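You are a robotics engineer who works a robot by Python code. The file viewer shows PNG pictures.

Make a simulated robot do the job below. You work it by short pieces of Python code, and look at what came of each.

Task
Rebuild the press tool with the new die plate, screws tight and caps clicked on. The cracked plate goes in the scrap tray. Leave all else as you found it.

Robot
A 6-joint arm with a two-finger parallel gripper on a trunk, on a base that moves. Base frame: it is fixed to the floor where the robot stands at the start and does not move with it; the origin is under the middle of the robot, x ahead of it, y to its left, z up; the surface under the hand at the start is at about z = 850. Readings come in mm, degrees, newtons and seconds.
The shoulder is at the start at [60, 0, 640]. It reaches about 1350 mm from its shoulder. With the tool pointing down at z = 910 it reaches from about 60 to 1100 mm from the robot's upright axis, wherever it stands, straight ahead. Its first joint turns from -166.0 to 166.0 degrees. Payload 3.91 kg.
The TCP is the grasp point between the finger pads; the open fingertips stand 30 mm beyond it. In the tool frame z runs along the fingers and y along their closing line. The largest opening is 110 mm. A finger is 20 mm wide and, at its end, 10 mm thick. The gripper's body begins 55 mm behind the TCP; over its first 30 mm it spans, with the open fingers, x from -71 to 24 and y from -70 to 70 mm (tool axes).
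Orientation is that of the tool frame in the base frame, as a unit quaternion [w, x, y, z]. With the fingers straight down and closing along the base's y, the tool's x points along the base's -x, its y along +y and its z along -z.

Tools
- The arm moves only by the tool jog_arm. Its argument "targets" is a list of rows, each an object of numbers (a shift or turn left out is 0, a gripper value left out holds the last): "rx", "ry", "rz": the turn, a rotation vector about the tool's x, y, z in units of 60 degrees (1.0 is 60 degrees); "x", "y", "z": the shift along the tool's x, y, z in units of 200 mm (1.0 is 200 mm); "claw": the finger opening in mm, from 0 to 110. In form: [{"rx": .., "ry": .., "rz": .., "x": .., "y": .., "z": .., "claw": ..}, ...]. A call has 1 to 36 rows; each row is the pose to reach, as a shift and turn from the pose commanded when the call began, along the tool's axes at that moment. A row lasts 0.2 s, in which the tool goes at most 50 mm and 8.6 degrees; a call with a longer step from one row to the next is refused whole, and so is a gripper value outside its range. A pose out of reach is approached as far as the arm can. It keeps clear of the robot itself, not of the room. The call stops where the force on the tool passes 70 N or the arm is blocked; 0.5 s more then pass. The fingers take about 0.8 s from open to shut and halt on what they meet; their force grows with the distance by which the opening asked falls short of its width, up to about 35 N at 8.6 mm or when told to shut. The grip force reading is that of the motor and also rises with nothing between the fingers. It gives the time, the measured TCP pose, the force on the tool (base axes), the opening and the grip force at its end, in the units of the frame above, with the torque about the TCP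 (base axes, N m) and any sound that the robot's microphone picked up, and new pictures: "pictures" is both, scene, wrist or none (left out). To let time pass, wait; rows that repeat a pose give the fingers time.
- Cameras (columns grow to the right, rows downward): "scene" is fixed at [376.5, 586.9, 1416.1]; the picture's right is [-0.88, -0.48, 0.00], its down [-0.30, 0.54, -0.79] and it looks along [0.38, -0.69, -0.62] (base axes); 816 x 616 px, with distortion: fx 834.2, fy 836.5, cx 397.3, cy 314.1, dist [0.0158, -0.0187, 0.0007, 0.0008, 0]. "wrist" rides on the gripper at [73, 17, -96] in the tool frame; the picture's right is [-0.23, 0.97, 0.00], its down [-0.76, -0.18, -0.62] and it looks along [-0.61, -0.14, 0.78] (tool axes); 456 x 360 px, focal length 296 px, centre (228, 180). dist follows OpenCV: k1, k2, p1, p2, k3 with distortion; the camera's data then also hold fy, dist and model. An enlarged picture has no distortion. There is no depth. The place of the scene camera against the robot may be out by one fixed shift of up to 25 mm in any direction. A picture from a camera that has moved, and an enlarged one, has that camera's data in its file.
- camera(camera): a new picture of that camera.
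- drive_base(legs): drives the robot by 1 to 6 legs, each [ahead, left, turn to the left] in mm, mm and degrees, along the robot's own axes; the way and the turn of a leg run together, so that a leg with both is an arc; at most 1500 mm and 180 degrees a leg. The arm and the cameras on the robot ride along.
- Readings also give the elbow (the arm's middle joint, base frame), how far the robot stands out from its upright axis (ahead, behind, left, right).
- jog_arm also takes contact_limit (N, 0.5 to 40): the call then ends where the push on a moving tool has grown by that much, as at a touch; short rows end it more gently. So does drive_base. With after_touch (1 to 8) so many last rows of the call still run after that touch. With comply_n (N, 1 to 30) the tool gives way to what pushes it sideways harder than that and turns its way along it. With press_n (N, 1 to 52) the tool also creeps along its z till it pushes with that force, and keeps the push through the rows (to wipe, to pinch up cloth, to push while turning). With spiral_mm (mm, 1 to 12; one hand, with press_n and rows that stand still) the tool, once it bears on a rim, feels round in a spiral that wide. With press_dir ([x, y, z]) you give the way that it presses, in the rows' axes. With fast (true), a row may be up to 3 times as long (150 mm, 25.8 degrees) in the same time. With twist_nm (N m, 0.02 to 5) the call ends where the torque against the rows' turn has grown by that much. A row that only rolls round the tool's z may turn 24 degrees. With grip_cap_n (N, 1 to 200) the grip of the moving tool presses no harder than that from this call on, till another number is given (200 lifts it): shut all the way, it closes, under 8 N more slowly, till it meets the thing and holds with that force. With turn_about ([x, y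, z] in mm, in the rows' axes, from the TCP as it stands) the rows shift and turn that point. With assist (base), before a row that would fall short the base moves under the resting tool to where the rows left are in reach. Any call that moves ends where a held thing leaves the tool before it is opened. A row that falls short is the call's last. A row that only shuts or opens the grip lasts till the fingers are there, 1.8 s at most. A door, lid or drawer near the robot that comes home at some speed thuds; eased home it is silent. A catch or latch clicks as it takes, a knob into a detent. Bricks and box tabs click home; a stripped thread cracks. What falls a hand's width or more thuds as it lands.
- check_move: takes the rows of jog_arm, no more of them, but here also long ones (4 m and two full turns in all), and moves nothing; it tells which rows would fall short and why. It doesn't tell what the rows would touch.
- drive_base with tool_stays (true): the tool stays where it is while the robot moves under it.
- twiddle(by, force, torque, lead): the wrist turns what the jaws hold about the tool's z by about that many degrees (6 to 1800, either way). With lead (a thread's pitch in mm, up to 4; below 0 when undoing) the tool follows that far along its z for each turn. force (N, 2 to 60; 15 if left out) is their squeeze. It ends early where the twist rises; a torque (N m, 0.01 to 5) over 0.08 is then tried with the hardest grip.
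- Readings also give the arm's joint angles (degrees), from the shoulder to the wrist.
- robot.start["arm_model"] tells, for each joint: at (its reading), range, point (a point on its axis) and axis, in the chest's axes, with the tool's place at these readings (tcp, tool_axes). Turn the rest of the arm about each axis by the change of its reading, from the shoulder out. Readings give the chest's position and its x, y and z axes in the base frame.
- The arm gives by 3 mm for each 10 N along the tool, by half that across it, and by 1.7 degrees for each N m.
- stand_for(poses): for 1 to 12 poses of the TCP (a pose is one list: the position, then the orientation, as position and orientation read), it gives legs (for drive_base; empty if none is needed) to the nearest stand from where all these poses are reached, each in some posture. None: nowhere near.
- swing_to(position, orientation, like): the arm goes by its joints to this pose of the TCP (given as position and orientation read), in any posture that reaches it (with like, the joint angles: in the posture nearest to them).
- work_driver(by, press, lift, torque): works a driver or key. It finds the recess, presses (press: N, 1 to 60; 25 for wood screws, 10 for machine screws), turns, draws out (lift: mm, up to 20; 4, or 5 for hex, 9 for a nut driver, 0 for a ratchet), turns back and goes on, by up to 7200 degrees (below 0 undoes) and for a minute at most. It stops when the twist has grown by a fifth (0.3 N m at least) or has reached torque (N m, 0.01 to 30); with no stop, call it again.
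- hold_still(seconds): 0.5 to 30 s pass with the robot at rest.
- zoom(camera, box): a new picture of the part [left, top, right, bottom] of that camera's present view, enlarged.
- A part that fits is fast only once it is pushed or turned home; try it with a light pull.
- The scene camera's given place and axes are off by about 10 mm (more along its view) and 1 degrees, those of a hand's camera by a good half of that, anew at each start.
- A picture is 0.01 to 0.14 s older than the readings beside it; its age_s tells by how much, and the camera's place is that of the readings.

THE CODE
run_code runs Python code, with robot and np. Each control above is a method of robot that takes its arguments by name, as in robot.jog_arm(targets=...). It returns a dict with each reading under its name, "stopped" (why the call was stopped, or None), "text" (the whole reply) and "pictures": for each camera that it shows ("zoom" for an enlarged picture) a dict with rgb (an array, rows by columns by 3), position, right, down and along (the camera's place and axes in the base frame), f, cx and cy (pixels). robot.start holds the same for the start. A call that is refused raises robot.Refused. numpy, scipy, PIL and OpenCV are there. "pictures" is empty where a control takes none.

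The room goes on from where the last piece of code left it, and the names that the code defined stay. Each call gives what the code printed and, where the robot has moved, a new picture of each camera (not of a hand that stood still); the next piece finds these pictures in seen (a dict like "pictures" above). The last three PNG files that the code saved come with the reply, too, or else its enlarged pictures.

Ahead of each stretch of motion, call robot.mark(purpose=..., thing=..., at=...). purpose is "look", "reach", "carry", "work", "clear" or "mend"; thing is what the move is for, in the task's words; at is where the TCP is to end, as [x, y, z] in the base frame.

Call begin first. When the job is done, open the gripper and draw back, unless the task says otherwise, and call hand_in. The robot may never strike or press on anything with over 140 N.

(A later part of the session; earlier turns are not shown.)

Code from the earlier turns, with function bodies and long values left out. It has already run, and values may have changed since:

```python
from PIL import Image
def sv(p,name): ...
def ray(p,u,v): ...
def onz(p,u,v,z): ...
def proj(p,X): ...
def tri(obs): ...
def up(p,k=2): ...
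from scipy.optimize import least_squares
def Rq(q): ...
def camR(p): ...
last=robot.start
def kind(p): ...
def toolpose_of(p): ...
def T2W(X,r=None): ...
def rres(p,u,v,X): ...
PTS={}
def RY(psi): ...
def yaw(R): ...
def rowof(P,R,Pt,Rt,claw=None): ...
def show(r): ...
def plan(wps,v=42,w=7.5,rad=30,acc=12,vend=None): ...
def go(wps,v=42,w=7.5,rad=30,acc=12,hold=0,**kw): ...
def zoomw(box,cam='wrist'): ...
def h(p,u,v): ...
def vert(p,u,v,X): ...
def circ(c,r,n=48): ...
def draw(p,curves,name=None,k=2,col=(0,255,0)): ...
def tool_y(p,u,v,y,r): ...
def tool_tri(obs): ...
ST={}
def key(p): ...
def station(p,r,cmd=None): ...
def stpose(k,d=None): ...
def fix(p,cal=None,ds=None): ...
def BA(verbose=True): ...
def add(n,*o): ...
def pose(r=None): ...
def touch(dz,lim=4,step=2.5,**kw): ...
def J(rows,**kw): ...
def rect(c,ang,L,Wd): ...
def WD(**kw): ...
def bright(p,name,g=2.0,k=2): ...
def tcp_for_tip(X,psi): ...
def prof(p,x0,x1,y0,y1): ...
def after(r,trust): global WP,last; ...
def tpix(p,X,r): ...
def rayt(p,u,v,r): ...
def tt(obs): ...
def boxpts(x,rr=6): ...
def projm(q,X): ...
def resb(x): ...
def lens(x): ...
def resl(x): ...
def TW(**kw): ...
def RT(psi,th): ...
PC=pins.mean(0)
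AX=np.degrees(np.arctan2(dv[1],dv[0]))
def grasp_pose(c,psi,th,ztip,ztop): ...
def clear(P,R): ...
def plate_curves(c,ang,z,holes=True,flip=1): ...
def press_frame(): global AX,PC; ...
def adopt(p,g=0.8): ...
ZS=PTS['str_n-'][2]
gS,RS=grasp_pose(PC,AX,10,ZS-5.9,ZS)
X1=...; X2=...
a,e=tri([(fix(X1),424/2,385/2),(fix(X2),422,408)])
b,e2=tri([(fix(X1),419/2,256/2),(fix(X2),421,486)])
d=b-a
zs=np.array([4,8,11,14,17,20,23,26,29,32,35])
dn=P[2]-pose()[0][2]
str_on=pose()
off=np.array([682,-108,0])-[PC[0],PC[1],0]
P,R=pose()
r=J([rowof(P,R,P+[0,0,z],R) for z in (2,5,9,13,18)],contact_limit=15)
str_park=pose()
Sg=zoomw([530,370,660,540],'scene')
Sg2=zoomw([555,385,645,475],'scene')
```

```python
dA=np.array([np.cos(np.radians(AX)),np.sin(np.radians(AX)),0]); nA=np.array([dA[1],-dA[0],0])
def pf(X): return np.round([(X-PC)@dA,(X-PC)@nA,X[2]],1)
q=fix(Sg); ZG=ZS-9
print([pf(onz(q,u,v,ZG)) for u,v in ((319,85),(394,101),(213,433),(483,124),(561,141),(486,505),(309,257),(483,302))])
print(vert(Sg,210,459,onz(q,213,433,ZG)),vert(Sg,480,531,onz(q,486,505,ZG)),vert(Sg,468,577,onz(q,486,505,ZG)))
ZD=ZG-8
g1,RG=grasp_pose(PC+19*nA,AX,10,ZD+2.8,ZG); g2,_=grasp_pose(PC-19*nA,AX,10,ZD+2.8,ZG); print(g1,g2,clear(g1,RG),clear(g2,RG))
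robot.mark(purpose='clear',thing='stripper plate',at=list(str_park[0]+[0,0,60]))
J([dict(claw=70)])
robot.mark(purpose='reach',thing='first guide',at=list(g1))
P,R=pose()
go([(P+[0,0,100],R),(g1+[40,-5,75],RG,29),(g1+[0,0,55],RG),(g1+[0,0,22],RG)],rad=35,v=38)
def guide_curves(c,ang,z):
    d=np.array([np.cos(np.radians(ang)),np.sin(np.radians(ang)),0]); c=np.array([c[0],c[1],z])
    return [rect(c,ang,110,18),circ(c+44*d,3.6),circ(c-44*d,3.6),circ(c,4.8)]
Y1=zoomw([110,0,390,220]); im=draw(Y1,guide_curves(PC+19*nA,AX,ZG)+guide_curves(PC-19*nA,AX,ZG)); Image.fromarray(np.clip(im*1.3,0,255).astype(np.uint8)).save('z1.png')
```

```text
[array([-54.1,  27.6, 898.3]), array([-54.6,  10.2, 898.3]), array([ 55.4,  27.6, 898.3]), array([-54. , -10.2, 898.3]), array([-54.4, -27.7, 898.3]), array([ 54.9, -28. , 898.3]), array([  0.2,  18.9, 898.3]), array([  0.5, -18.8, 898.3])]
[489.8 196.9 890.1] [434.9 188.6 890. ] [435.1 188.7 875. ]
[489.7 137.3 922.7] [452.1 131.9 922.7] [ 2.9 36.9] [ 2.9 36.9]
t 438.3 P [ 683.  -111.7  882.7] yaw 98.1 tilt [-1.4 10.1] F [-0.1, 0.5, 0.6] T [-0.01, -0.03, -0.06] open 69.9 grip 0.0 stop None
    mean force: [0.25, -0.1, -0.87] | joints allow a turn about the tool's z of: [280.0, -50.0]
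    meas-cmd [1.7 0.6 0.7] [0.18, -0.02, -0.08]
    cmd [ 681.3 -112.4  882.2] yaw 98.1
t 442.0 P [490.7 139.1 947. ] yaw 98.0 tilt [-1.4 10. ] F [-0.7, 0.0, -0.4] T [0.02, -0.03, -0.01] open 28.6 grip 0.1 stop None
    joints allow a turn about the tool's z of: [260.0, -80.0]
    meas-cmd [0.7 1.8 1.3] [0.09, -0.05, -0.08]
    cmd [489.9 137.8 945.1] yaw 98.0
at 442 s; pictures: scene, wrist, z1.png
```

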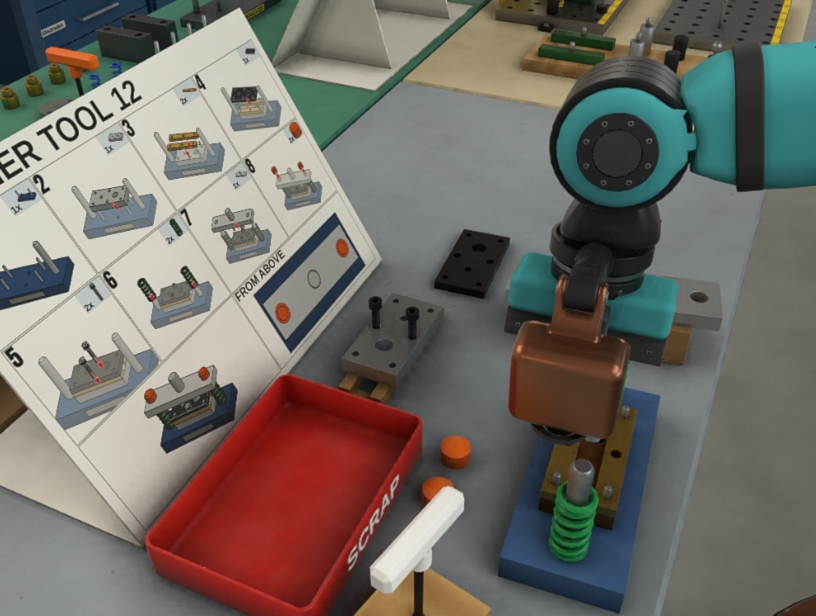

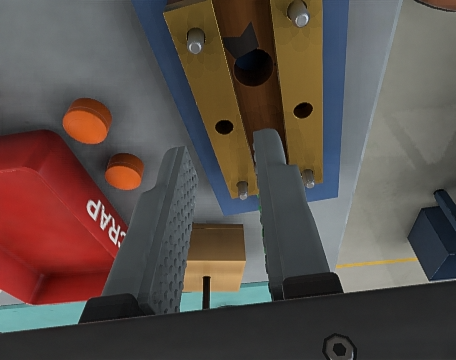

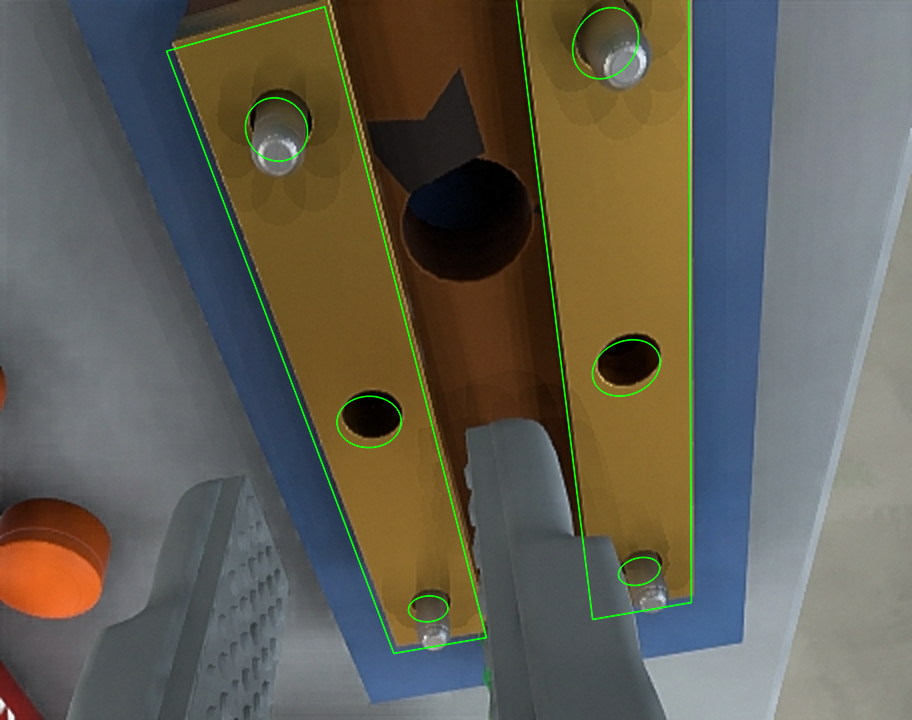

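```python
def reloc(obs,g=0.9,sp=1.2,sr=0.12):
    k=key(obs[0][0])
    def res(d):
        o=[d[:3]/sp,d[3:]/sr]
        for p,u,v,X in obs:
            q=fix(p,None,{k:d}); e,dist=rres(q,u,v,PTS[X] if isinstance(X,str) else np.array(X)); o.append(e/0.25)
        return np.concatenate(o)
    s=least_squares(res,np.zeros(6)); ST[k][2]=s.x
    print('reloc',np.round(s.x,2).tolist(),'res mm',np.round(s.fun[6:]*0.25,2).tolist()); adopt(obs[0][0],g)
reloc([(*h(Y1,277,155),'pin_f+'),(*h(Y1,627,66),'pin_f-'),(*h(Y1,433,637),'pin_n+'),(*h(Y1,652,598),'pin_n-')])
g1,RG=grasp_pose(PC+19*nA,AX,13,ZD+3.2,ZG); g2,_=grasp_pose(PC-19*nA,AX,13,ZD+3.2,ZG); print(g1,g2,clear(g1,RG),clear(g2,RG))
go([(g1+[0,0,10],RG,27),(g1,RG,27)],v=10,acc=5,contact_limit=6)
J([dict(claw=0)])
g1_on=pose(); Y2=zoomw([110,0,390,240]); bright(Y2,'z1.png',1.3)
```

```text
reloc [0.69, 0.42, 1.43, 0.07, 0.03, -0.01] res mm [0.14, -0.16, -0.24, -0.13, 0.21, -0.02, -0.15, 0.35]
[489.8 136.3 922.7] [452.2 131.  922.7] [ 7.5 33. ] [ 7.5 33. ]
t 444.1 P [489.5 137.5 922.7] yaw 97.8 tilt [-1.8 12.5] F [0.0, 0.8, 2.9] T [0.02, 0.07, 0.0] open 26.7 grip 0.0 stop None
    joints allow a turn about the tool's z of: [260.0, -80.0]
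    meas-cmd [-0.7  0.8 -0.6] [-0.29, 0.09, -0.12]
    cmd [489.8 136.3 922.7] yaw 98.1
t 444.8 P [489.6 136.5 921.9] yaw 97.9 tilt [-1.9 12.4] F [-2.1, 1.5, 3.8] T [-0.16, 0.02, -0.07] open 18.0 grip 35.3 stop None
    mean force: [-1.59, 0.8, 3.25] | joints allow a turn about the tool's z of: [260.0, -80.0]
    meas-cmd [-0.2  0.4 -1.2] [-0.39, 0.14, -0.16]
    cmd [489.8 136.3 922.7] yaw 98.1
at 445 s; pictures: scene, wrist, z1.png
```

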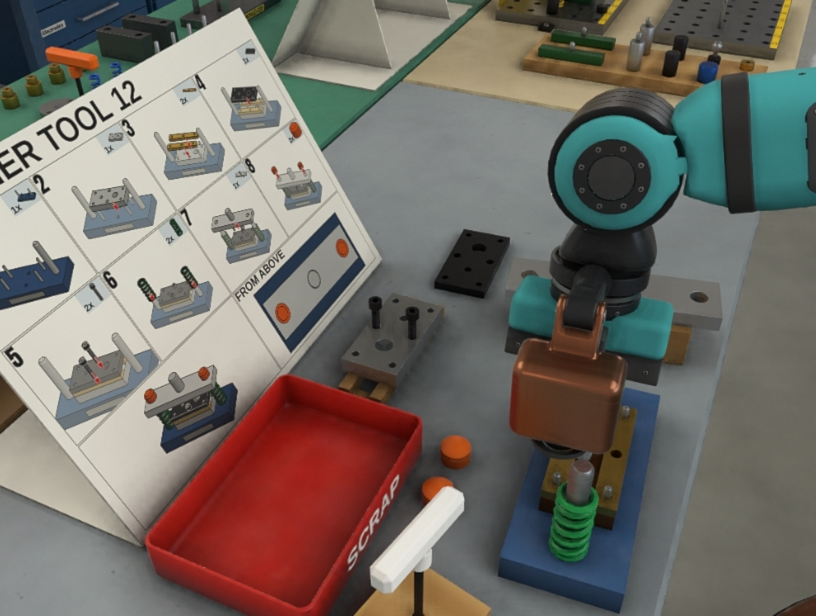

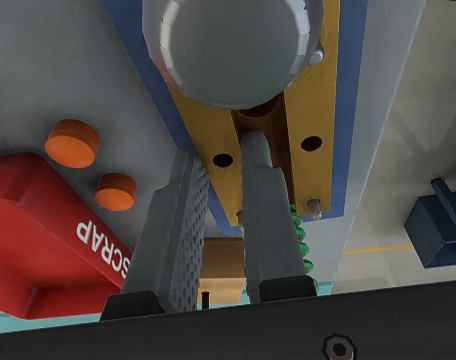

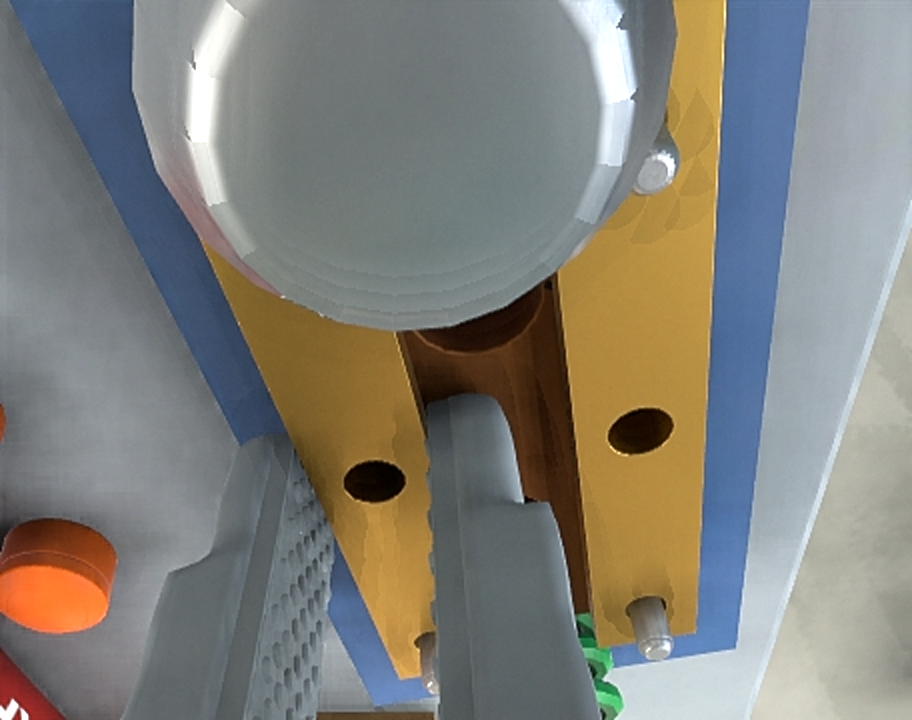

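```python
def carry_guide(name,c_on,c_park):
    P,R=pose(); off=np.array([c_park[0]-c_on[0],c_park[1]-c_on[1],0]); dz=849.5-ZD
    robot.mark(purpose='carry',thing=name,at=list(P+off+[0,0,dz]))
    r=J([rowof(P,R,P+[0,0,z],R) for z in (2,5,9,14,19,24)],contact_limit=12)
    if r['stopped']: return None
    pic=zoomw([110,0,390,240])
    go([(P+[0,0,45],R),(P+nA*60+[0,0,48],R),(P+off+[0,0,20],R),(P+off+[0,0,dz+8],R)],rad=22,v=32)
    touch(14,3,2)
    return pic
Y3=carry_guide('first guide',PC+19*nA,(608,78))
if Y3 is not None: bright(Y3,'z1.png',1.3)
g1_park=pose(); Y4=zoomw([110,0,390,240]); bright(Y4,'z2.png',1.3)
```

```text
t 446.5 P [491.  137.6 944.5] yaw 97.9 tilt [-1.9 12.4] F [-0.6, -0.5, -2.1] T [-0.04, 0.0, 0.01] open 18.0 grip 35.8 stop None
    joints allow a turn about the tool's z of: [260.0, -80.0]
    meas-cmd [ 0.7  0.4 -1.6] [-0.36, 0.14, -0.13]
    cmd [490.1 136.4 946.3] yaw 98.0
t 449.0 P [608.3  72.2 889.2] yaw 98.0 tilt [-1.7 12.8] F [0.5, 0.0, -0.5] T [-0.01, 0.01, 0.0] open 18.0 grip 34.9 stop None
    joints allow a turn about the tool's z of: [270.0, -70.0]
    meas-cmd [-0.2 -0.9 -1.2] [0.0, -0.05, -0.03]
    cmd [608.6  73.2 889.6] yaw 98.0
t 450.7 P [609.1  74.2 882.3] yaw 98.0 tilt [-1.9 12.8] F [0.5, 0.4, -1.0] T [-0.02, -0.03, 0.02] open 18.0 grip 35.5 stop stopped in row 6: the force on the tool changed by as much as was asked; the commanded pose now lies on the row's line, as far along as the tool got
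    joints allow a turn about the tool's z of: [270.0, -70.0]
    cmd [608.6  73.2 881.7] yaw 98.0
at 451 s; pictures: scene, wrist, z1.png, z2.png
```

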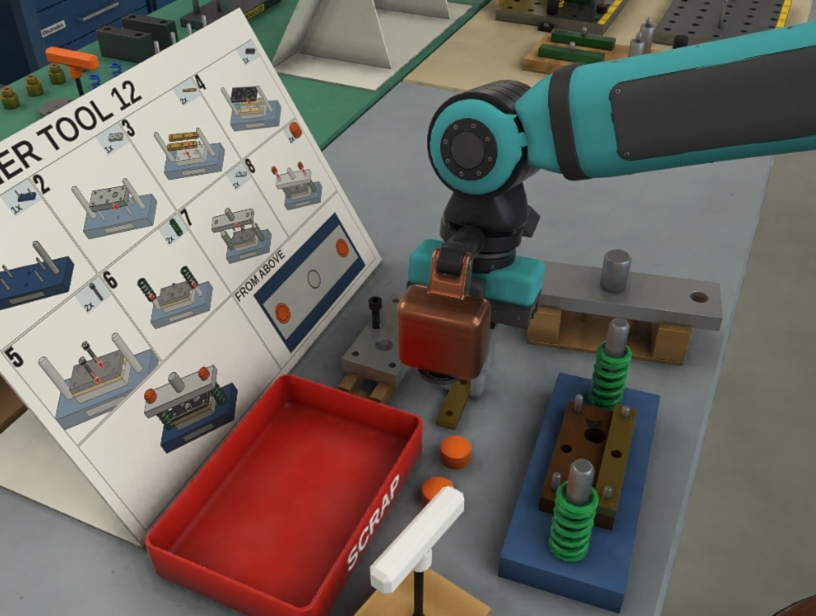

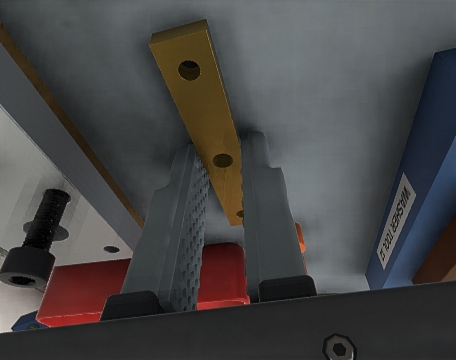

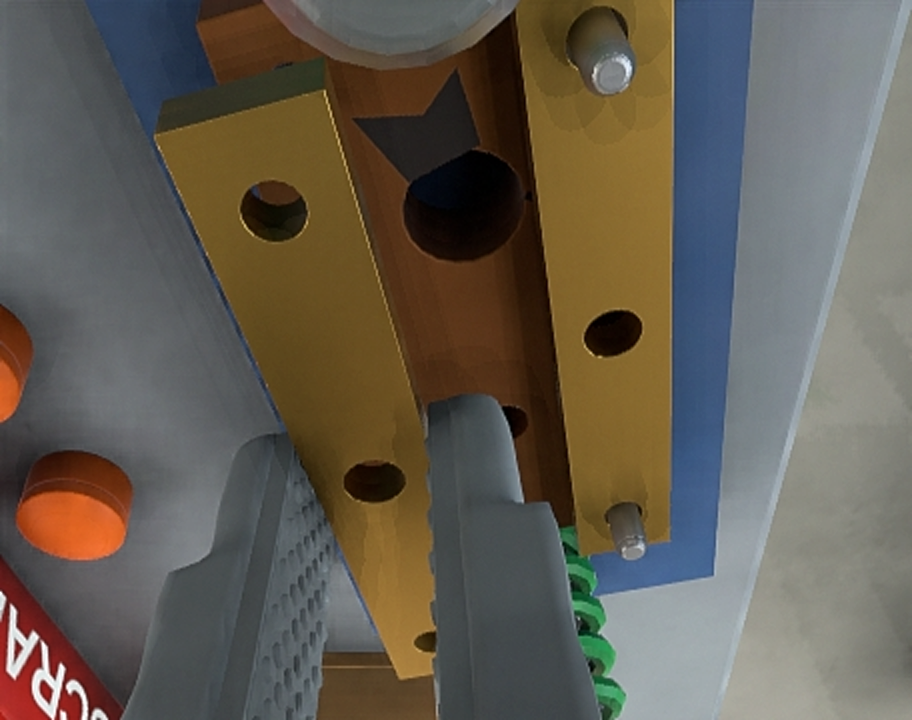

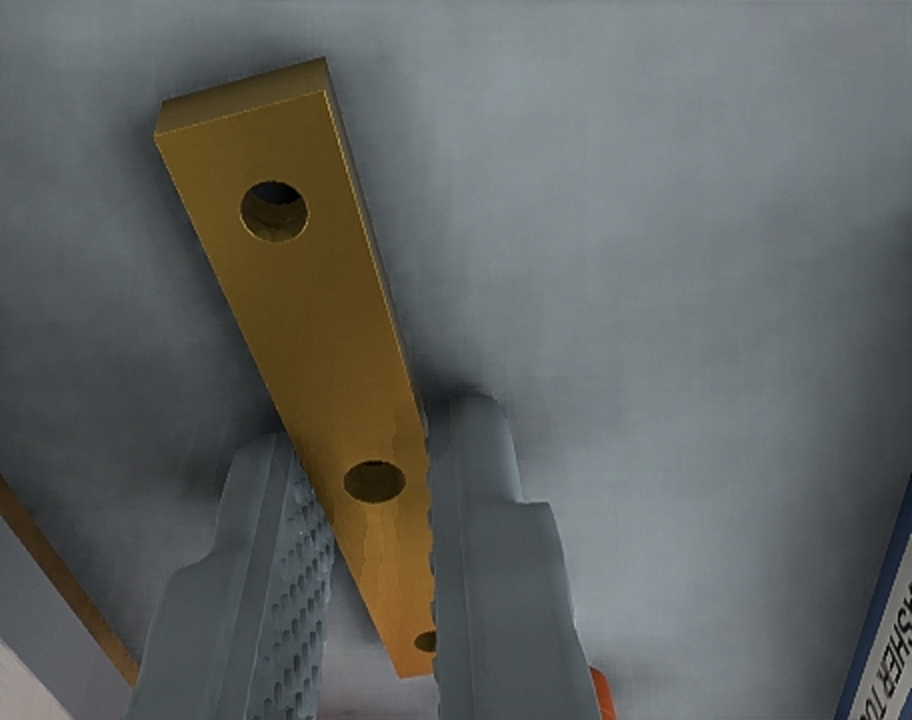

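```python
robot.mark(purpose='clear',thing='first guide',at=list(g1_park[0]+[0,0,60]))
J([dict(claw=28)])
g2=g2+[0,0,0.8]
robot.mark(purpose='reach',thing='second guide',at=list(g2))
P,R=pose()
go([(P+[0,0,100],R),(g2+[50,4,62],RG),(g2+[0,0,55],RG),(g2+[0,0,22],RG)],rad=28,v=36)
Y1=zoomw([60,0,340,220]); im=draw(Y1,guide_curves(PC-19*nA,AX,ZG)+[circ(PTS[k],1.8) for k in ('pin_f+','pin_f-','pin_n+','pin_n-')]); Image.fromarray(np.clip(im*1.3,0,255).astype(np.uint8)).save('z1.png')
```

```text
t 451.2 P [608.3  74.  883.4] yaw 98.0 tilt [-1.9 12.8] F [0.5, -0.1, 0.3] T [0.02, 0.02, 0.01] open 27.8 grip 0.1 stop None
    mean force: [-0.32, 0.1, -0.37] | joints allow a turn about the tool's z of: [270.0, -70.0]
    meas-cmd [-0.1  0.5  1. ] [0.01, 0.07, -0.07]
    cmd [608.5  73.3 882. ] yaw 98.0
t 454.2 P [452.8 131.9 943.9] yaw 98.0 tilt [-1.9 12.8] F [0.4, -0.6, 0.3] T [0.0, 0.0, 0.01] open 27.8 grip 0.0 stop None
    joints allow a turn about the tool's z of: [260.0, -80.0]
    meas-cmd [ 0.4  0.7 -0.9] [0.01, 0.07, -0.04]
    cmd [452.3 131.2 945.3] yaw 98.0
at 454 s; pictures: scene, wrist, z1.png
```

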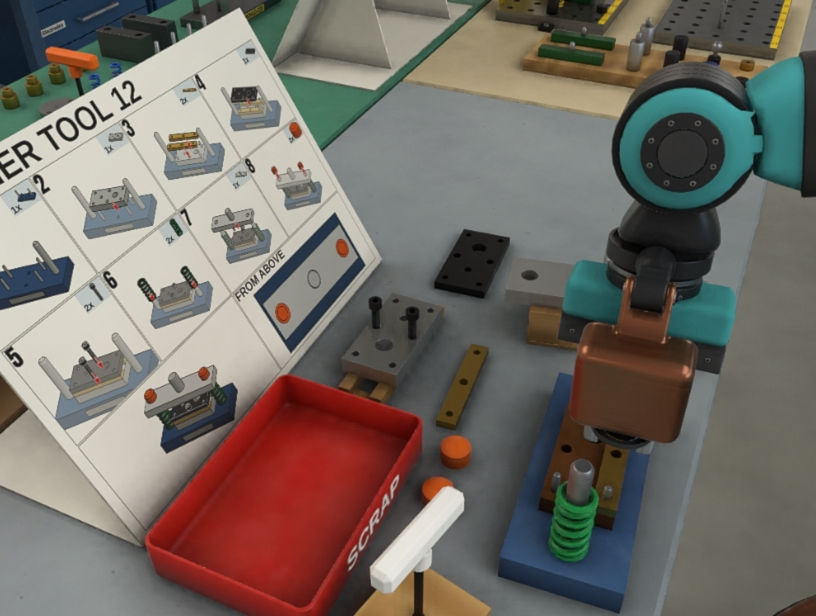

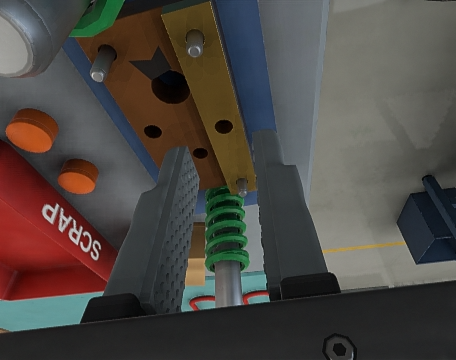

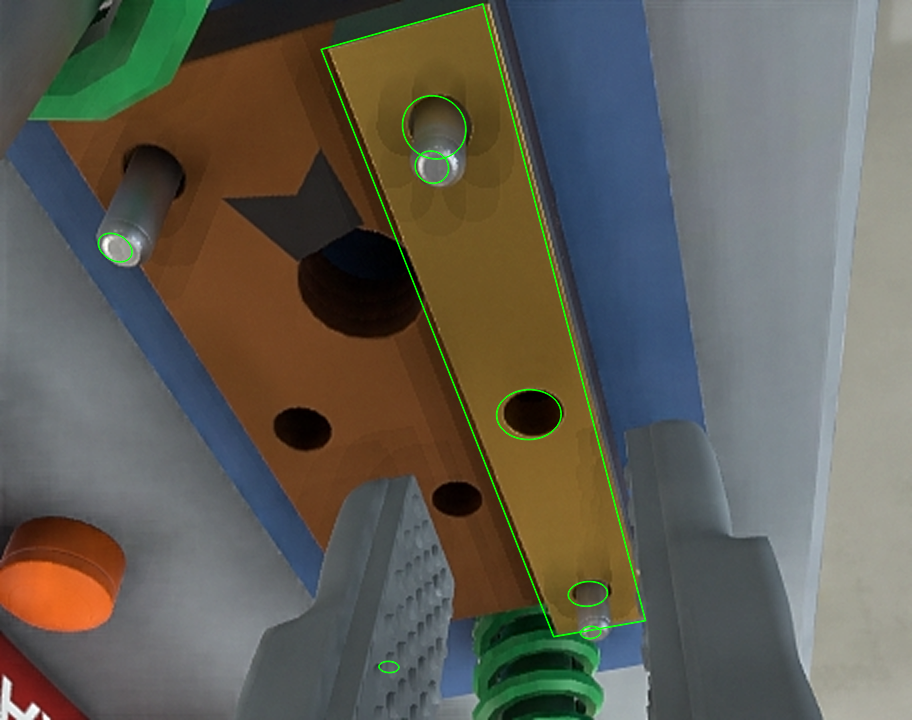

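```python
reloc([(*h(Y1,119,249),'pin_f+'),(*h(Y1,437,167),'pin_f-'),(*h(Y1,595,631),'pin_n-')])
go([(g2+[0,0,10],RG,27),(g2,RG,27)],v=10,acc=5,contact_limit=6)
J([dict(claw=0)])
g2_on=pose(); Y5=zoomw([110,0,390,240]); bright(Y5,'z1.png',1.3)
assert 16<last['opening']<20
Y6=carry_guide('second guide',PC-19*nA,(565,73))
g2_park=pose(); Y7=zoomw([110,0,390,240]); bright(Y7,'z2.png',1.3)
```

```text
reloc [0.67, -0.05, -0.06, 0.04, 0.02, -0.07] res mm [0.12, -0.14, 0.0, -0.01, -0.15, 0.15]
t 455.8 P [453.1 130.5 923. ] yaw 98.0 tilt [-1.9 12.8] F [-0.2, -0.1, -0.3] T [-0.02, -0.02, -0.01] open 27.8 grip 0.0 stop None
    joints allow a turn about the tool's z of: [260.0, -80.0]
    meas-cmd [ 0.1 -0.3 -0.5] [0.01, 0.08, -0.06]
    cmd [452.2 130.9 923.4] yaw 98.0
t 456.4 P [453.2 130.2 922.9] yaw 98.0 tilt [-1.9 12.9] F [0.0, -0.9, 0.7] T [-0.01, 0.0, 0.01] open 17.7 grip 35.2 stop None
    mean force: [0.2, 0.2, 0.01] | joints allow a turn about the tool's z of: [260.0, -80.0]
    meas-cmd [ 0.1 -0.5 -0.4] [0.04, 0.12, -0.04]
    cmd [452.3 130.7 923.3] yaw 98.0
t 458.1 P [451.5 130.2 948. ] yaw 98.0 tilt [-1.9 12.9] F [-0.1, 0.4, -0.3] T [-0.01, 0.01, -0.01] open 0.0 grip 27.8 stop None
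    joints allow a turn about the tool's z of: [260.0, -80.0]
    meas-cmd [-0.6 -0.4  0.2] [0.03, 0.09, -0.04]
    cmd [452.1 130.6 947.3] yaw 98.0
t 459.1 P [453.8 131.4 960.7] yaw 98.0 tilt [-1.9 12.8] F [0.1, 0.0, 0.7] T [0.0, -0.03, -0.01] open 0.0 grip 27.2 stop stopped in row 4: the held thing left the tool; the commanded pose is now the measured one
    joints allow a turn about the tool's z of: [260.0, -80.0]
    cmd [453.6 132.  959.8] yaw 98.0
t 460.9 P [454.3 131.2 945.9] yaw 98.0 tilt [-1.9 12.9] F [0.6, -0.2, 0.1] T [0.02, 0.0, -0.02] open 0.0 grip 27.1 stop None
    joints allow a turn about the tool's z of: [260.0, -80.0]
    meas-cmd [ 0.7 -1.   0.1] [0.04, 0.08, 0.01]
    cmd [453.8 131.7 945.8] yaw 98.0
at 461 s; pictures: scene, wrist, z1.png, z2.png
```

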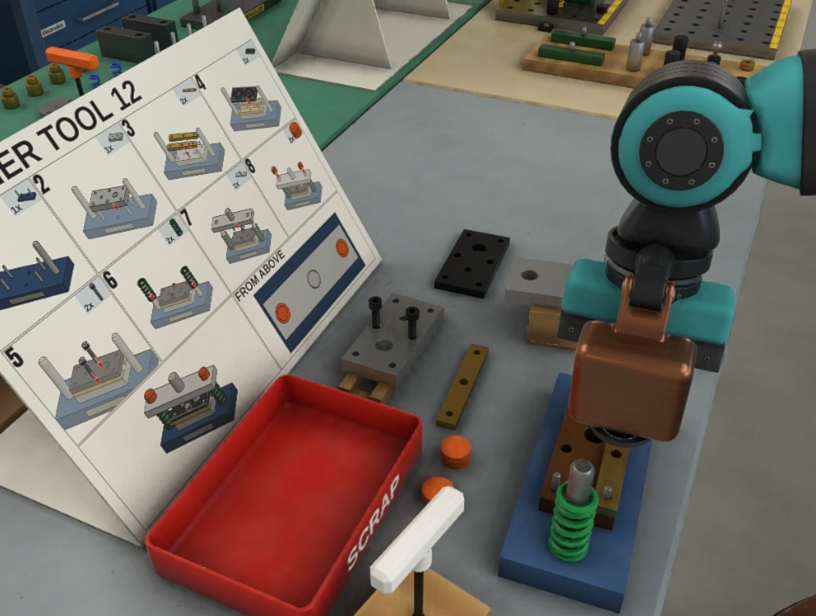

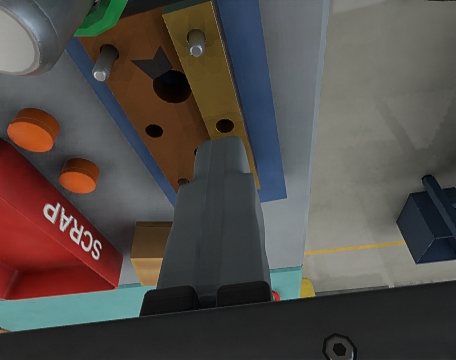

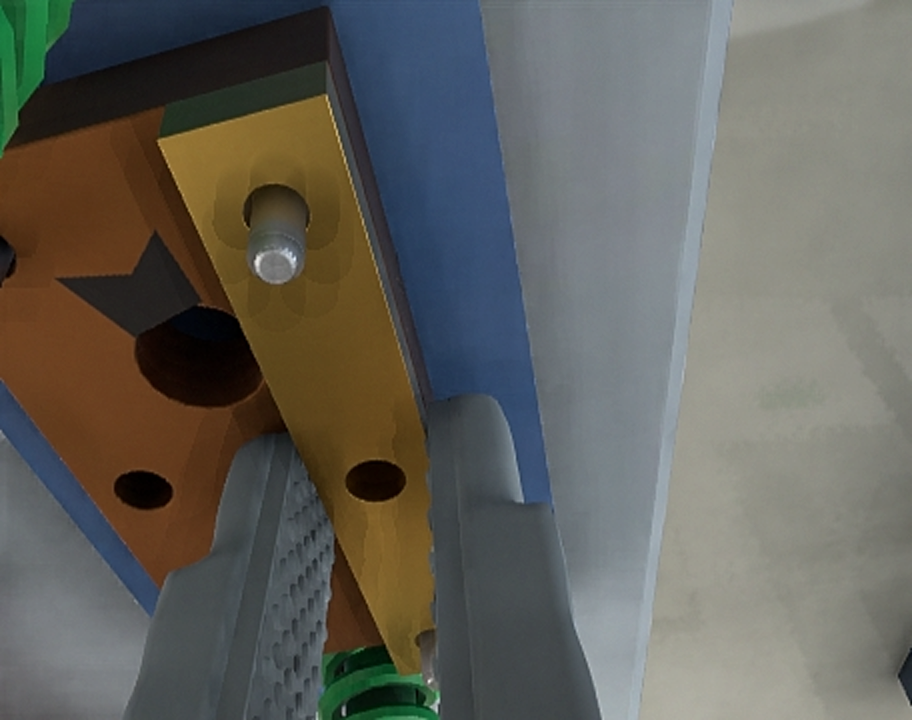

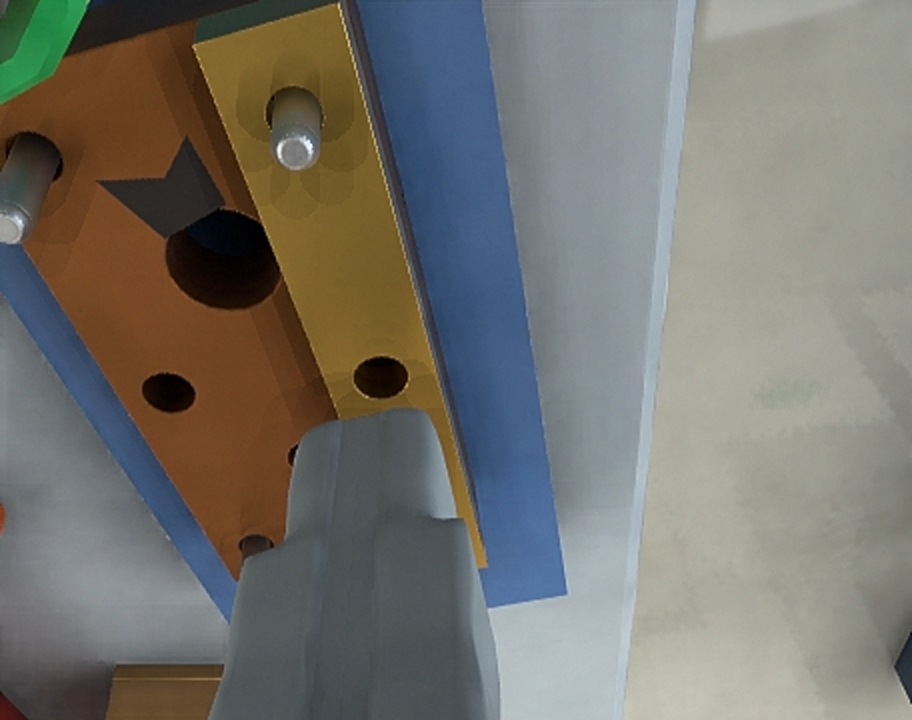

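```python
g2,RG2=grasp_pose(PC-19*nA-4*dA,AX,11,ZD+2.4,ZG); print(g2,clear(g2,RG2))
robot.mark(purpose='mend',thing='second guide',at=list(g2))
go([(g2+[0,0,14],RG2,28),(g2+[0,0,5],RG2,28)],v=7,acc=4,hold=1)
touch(7,2.5,1.4)
print(pose()[0]-g2)
J([dict(claw=0)])
Y5=zoomw([140,90,320,230]); bright(Y5,'z1.png',1.5)
g2_on=pose(); P,R=pose()
r=J([rowof(P,R,P+[0,0,z],R) for z in (1,2,3,4,5,5)],contact_limit=6)
Y6=zoomw([110,0,390,240]); bright(Y6,'z2.png',1.3)
```

```text
[452.7 127.6 922.2] [ 4.7 31.5]
t 462.2 P [452.9 127.9 926.5] yaw 98.0 tilt [-1.6 10.9] F [0.0, 0.8, 0.3] T [0.01, 0.02, 0.0] open 28.2 grip 0.0 stop None
    joints allow a turn about the tool's z of: [260.0, -80.0]
    meas-cmd [ 0.5  0.5 -0.7] [0.01, 0.04, -0.1]
    cmd [452.9 127.7 927. ] yaw 98.0
t 463.8 P [454.3 127.9 922.5] yaw 98.0 tilt [-1.6 10.9] F [0.4, 0.6, 0.6] T [0.02, 0.03, 0.03] open 28.2 grip 0.1 stop stopped in row 5: the force on the tool changed by as much as was asked; the commanded pose now lies on the row's line, as far along as the tool got
    joints allow a turn about the tool's z of: [260.0, -80.0]
    cmd [452.9 127.7 922.1] yaw 98.0
[ 0.2  0.1 -0. ]
t 464.3 P [454.4 127.6 922.5] yaw 98.0 tilt [-1.6 10.9] F [-0.8, 0.2, -0.4] T [-0.01, -0.02, -0.02] open 17.7 grip 35.4 stop None
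    mean force: [-0.52, 0.46, 0.5] | joints allow a turn about the tool's z of: [260.0, -80.0]
    meas-cmd [ 0.6 -0.2 -0. ] [0.04, 0.07, -0.04]
    cmd [453.  127.6 922.1] yaw 98.0
t 465.7 P [453.2 128.1 927.4] yaw 98.0 tilt [-1.6 10.9] F [-0.3, 0.6, -2.6] T [0.03, -0.01, 0.02] open 17.7 grip 35.1 stop None
    joints allow a turn about the tool's z of: [260.0, -80.0]
    meas-cmd [-0.5  0.3 -0.7] [0.0, 0.09, 0.0]
    cmd [452.9 127.7 926.9] yaw 98.0
at 466 s; pictures: scene, wrist, z1.png, z2.png
```

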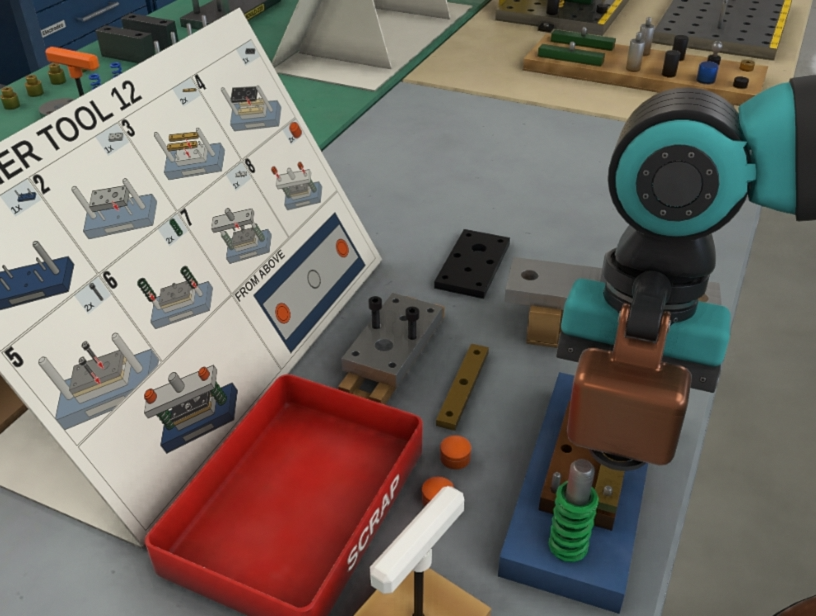

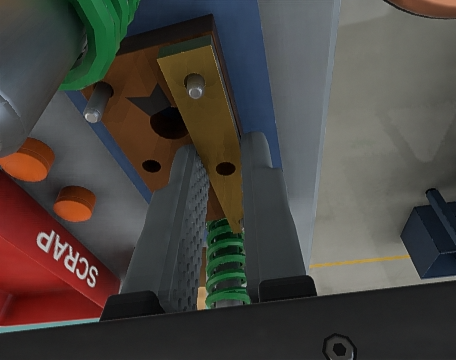

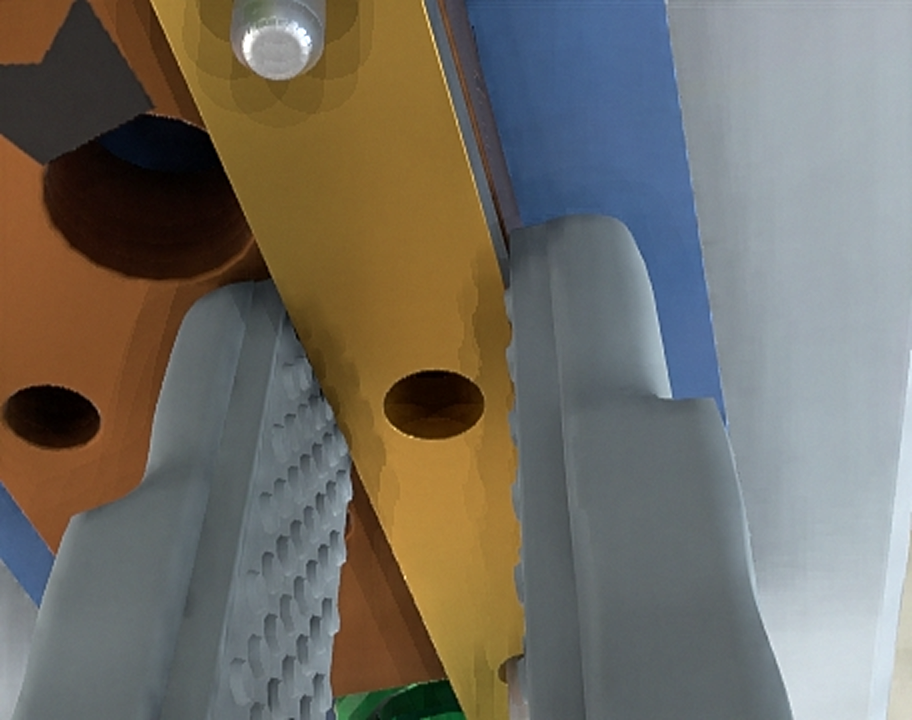

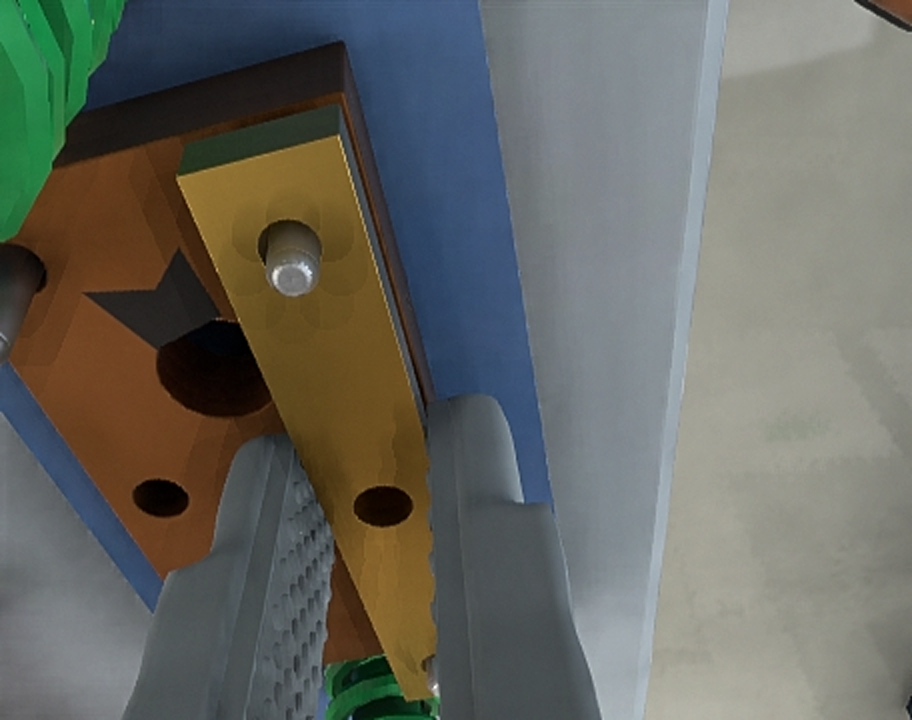

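```python
robot.mark(purpose='carry',thing='second guide',at=[566,65,882])
P,R=pose()
r=J([rowof(P,R,P+[0,0,z],R) for z in (1.5,3,5,7,9,11,13,16,19)],contact_limit=6)
Y6=zoomw([110,0,390,240]); bright(Y6,'z2.png',1.3)
```

```text
t 468.0 P [452.4 127.3 946.7] yaw 98.0 tilt [-1.6 10.9] F [0.0, 0.2, -1.2] T [0.04, 0.02, -0.01] open 17.7 grip 35.3 stop None
    joints allow a turn about the tool's z of: [260.0, -80.0]
    meas-cmd [-0.6 -0.1  1.1] [0.02, 0.03, -0.03]
    cmd [452.7 127.7 946.2] yaw 98.0
at 468 s; pictures: scene, wrist, z2.png
```

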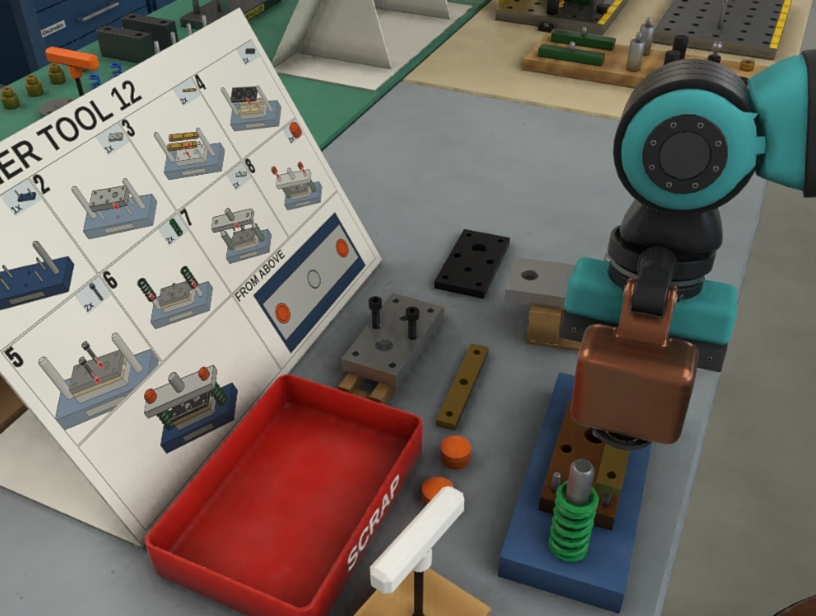

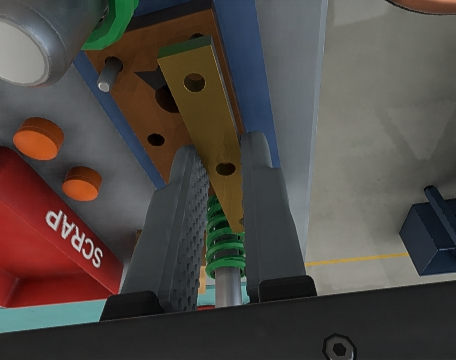

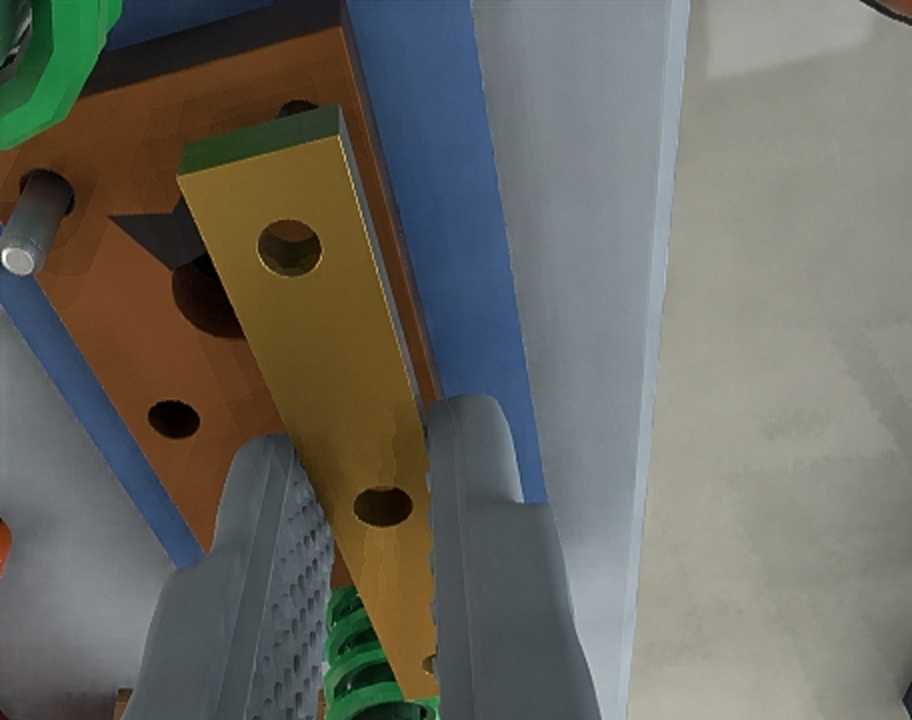

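```python
P=g2_on[0]; R=pose()[1]; c_on=PC-19*nA; off=np.array([565-c_on[0],73-c_on[1],0]); dz=849.5-ZD
go([(P+nA*8+[0,0,40],R),(P+nA*95+[0,0,44],R),(P+off+[0,0,15],R),(P+off+[0,0,dz+8],R)],rad=22,v=30)
if last['stopped'] is None:
    touch(14,3,2)
    g2_park=pose(); Y7=zoomw([110,0,390,240]); bright(Y7,'z2.png',1.3)
ZB=ZD-16
for th in (18,20,22,24):
    g,Rg=grasp_pose(PC,AX,th,ZB+1.5+10*np.sin(np.radians(th)),ZD); print(th,g,clear(g,Rg))
    cam=g+Rg@np.array([72.6+1,16.9+4,-95.4+11]); print('   cam',pf(cam), pf(g+Rg@[40,0,-95]))
```

```text
t 470.8 P [566.6  65.5 888.9] yaw 98.0 tilt [-1.6 10.9] F [-0.4, 0.8, -0.8] T [-0.02, -0.01, 0.04] open 17.7 grip 34.8 stop None
    joints allow a turn about the tool's z of: [270.0, -70.0]
    meas-cmd [ 0.1 -0.5 -0.7] [-0.03, 0.03, -0.03]
    cmd [566.5  65.  889.1] yaw 98.0
t 472.6 P [567.   64.8 882. ] yaw 98.0 tilt [-1.6 10.9] F [-0.7, -0.4, 0.2] T [-0.07, 0.0, 0.0] open 17.7 grip 34.6 stop stopped in row 7: the force on the tool changed by as much as was asked; the commanded pose now lies on the row's line, as far along as the tool got
    joints allow a turn about the tool's z of: [270.0, -70.0]
    cmd [566.5  65.  881.5] yaw 98.0
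18 [471.3 131.8 907.4] [ 0.9 21.7]
   cam [-102.6  -20.9  965. ] [-73.9   0.  985.4]
20 [471.4 131.1 907.4] [ 4.4 18.4]
   cam [-105.2  -20.9  961.6] [-77.3   0.  983. ]
22 [471.5 130.4 907.4] [ 7.9 15.1]
   cam [-107.7  -20.9  958.1] [-80.6   0.  980.5]
24 [471.6 129.7 907.3] [11.3 11.9]
   cam [-110.1  -20.9  954.5] [-83.7  -0.  977.8]
at 473 s; pictures: scene, wrist, z2.png
```

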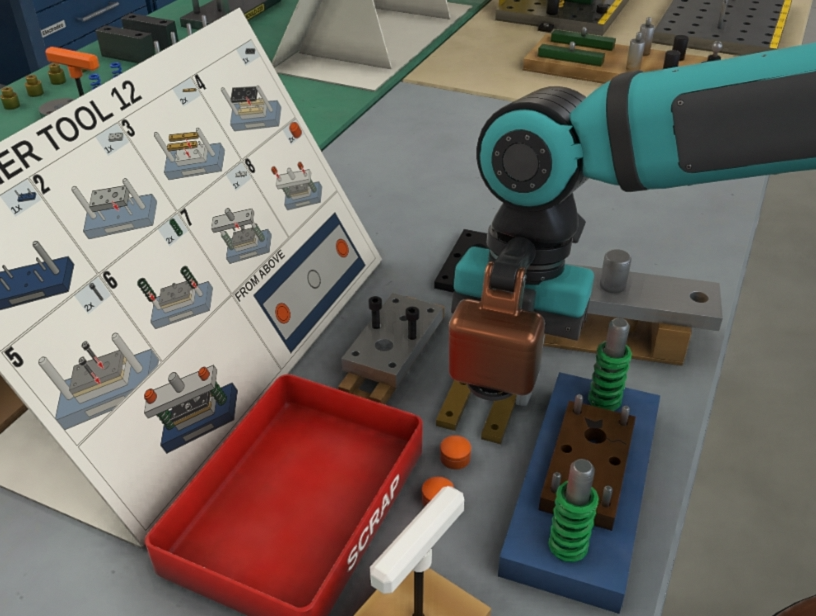

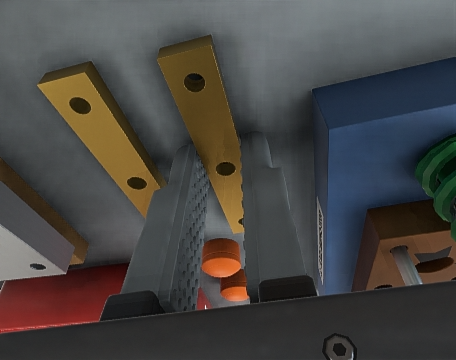

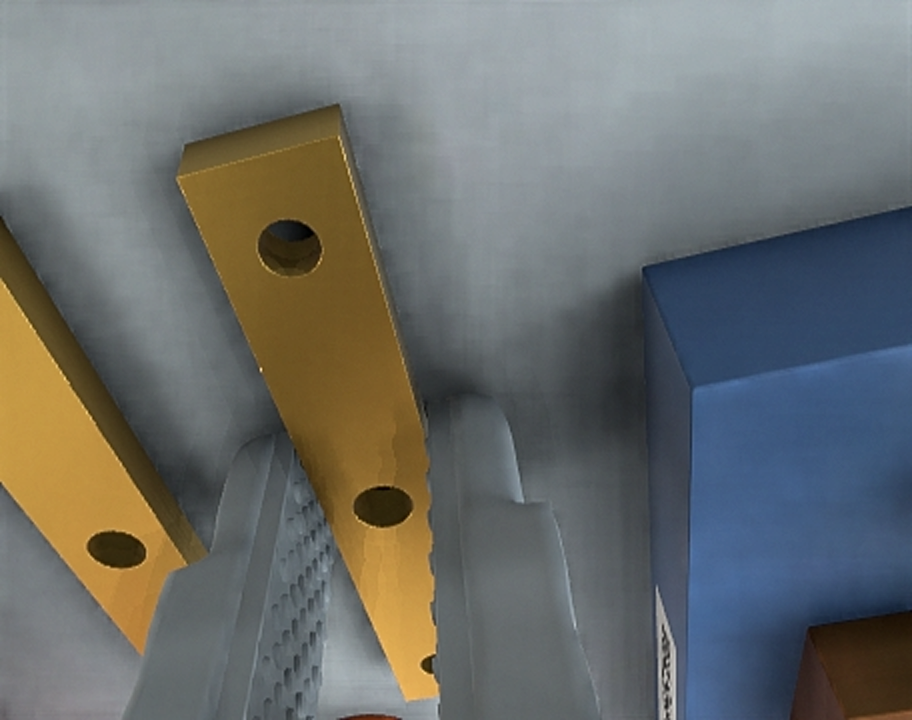

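```python
TH=21
gD,RD=grasp_pose(PC,AX,TH,ZB+2.0+10*np.sin(np.radians(TH)),ZD); print(gD,clear(gD,RD))
robot.mark(purpose='clear',thing='second guide',at=list(g2_park[0]+[0,0,60]))
J([dict(claw=28)])
robot.mark(purpose='reach',thing='cracked die plate',at=list(gD))
P,R=pose()
go([(P+[0,0,60],R),(P+[-8,25,100],RT(AX,15),72),(gD+[20,3,72],RD),(gD+[0,0,60],RD),(gD+[0,0,26],RD)],rad=25,v=34)
pinsC=[circ(PTS[k],1.8) for k in ('pin_f+','pin_f-','pin_n+','pin_n-')]
Z1=zoomw([90,0,390,237]); im=draw(Z1,plate_curves(PC,AX,ZD)+pinsC); Image.fromarray(np.clip(im*1.4,0,255).astype(np.uint8)).save('z1.png')
Zt=zoomw([130,360,450,616],'scene'); sv(Zt,'z2.png')
```

```text
[471.4 130.7 907.9] [ 6.6 16.9]
t 473.1 P [566.5  65.3 882. ] yaw 98.0 tilt [-1.7 10.9] F [-0.1, -0.2, 0.3] T [0.01, -0.03, -0.03] open 27.6 grip 0.1 stop None
    mean force: [-0.24, -0.12, 0.66] | joints allow a turn about the tool's z of: [270.0, -70.0]
    meas-cmd [ 0.1  0.7 -0. ] [0.05, 0.1, 0.03]
    cmd [566.6  65.2 881.5] yaw 98.0
t 475.6 P [472.  132.1 932.7] yaw 98.0 tilt [-2.6 20.3] F [0.2, 0.3, -0.1] T [0.01, 0.01, -0.01] open 71.9 grip 0.0 stop None
    joints allow a turn about the tool's z of: [260.0, -70.0]
    meas-cmd [ 0.5  1.  -0.8] [-0.01, -0.27, -0.09]
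    cmd [471.6 131.  933.6] yaw 98.0
at 476 s; pictures: scene, wrist, z1.png, z2.png
```

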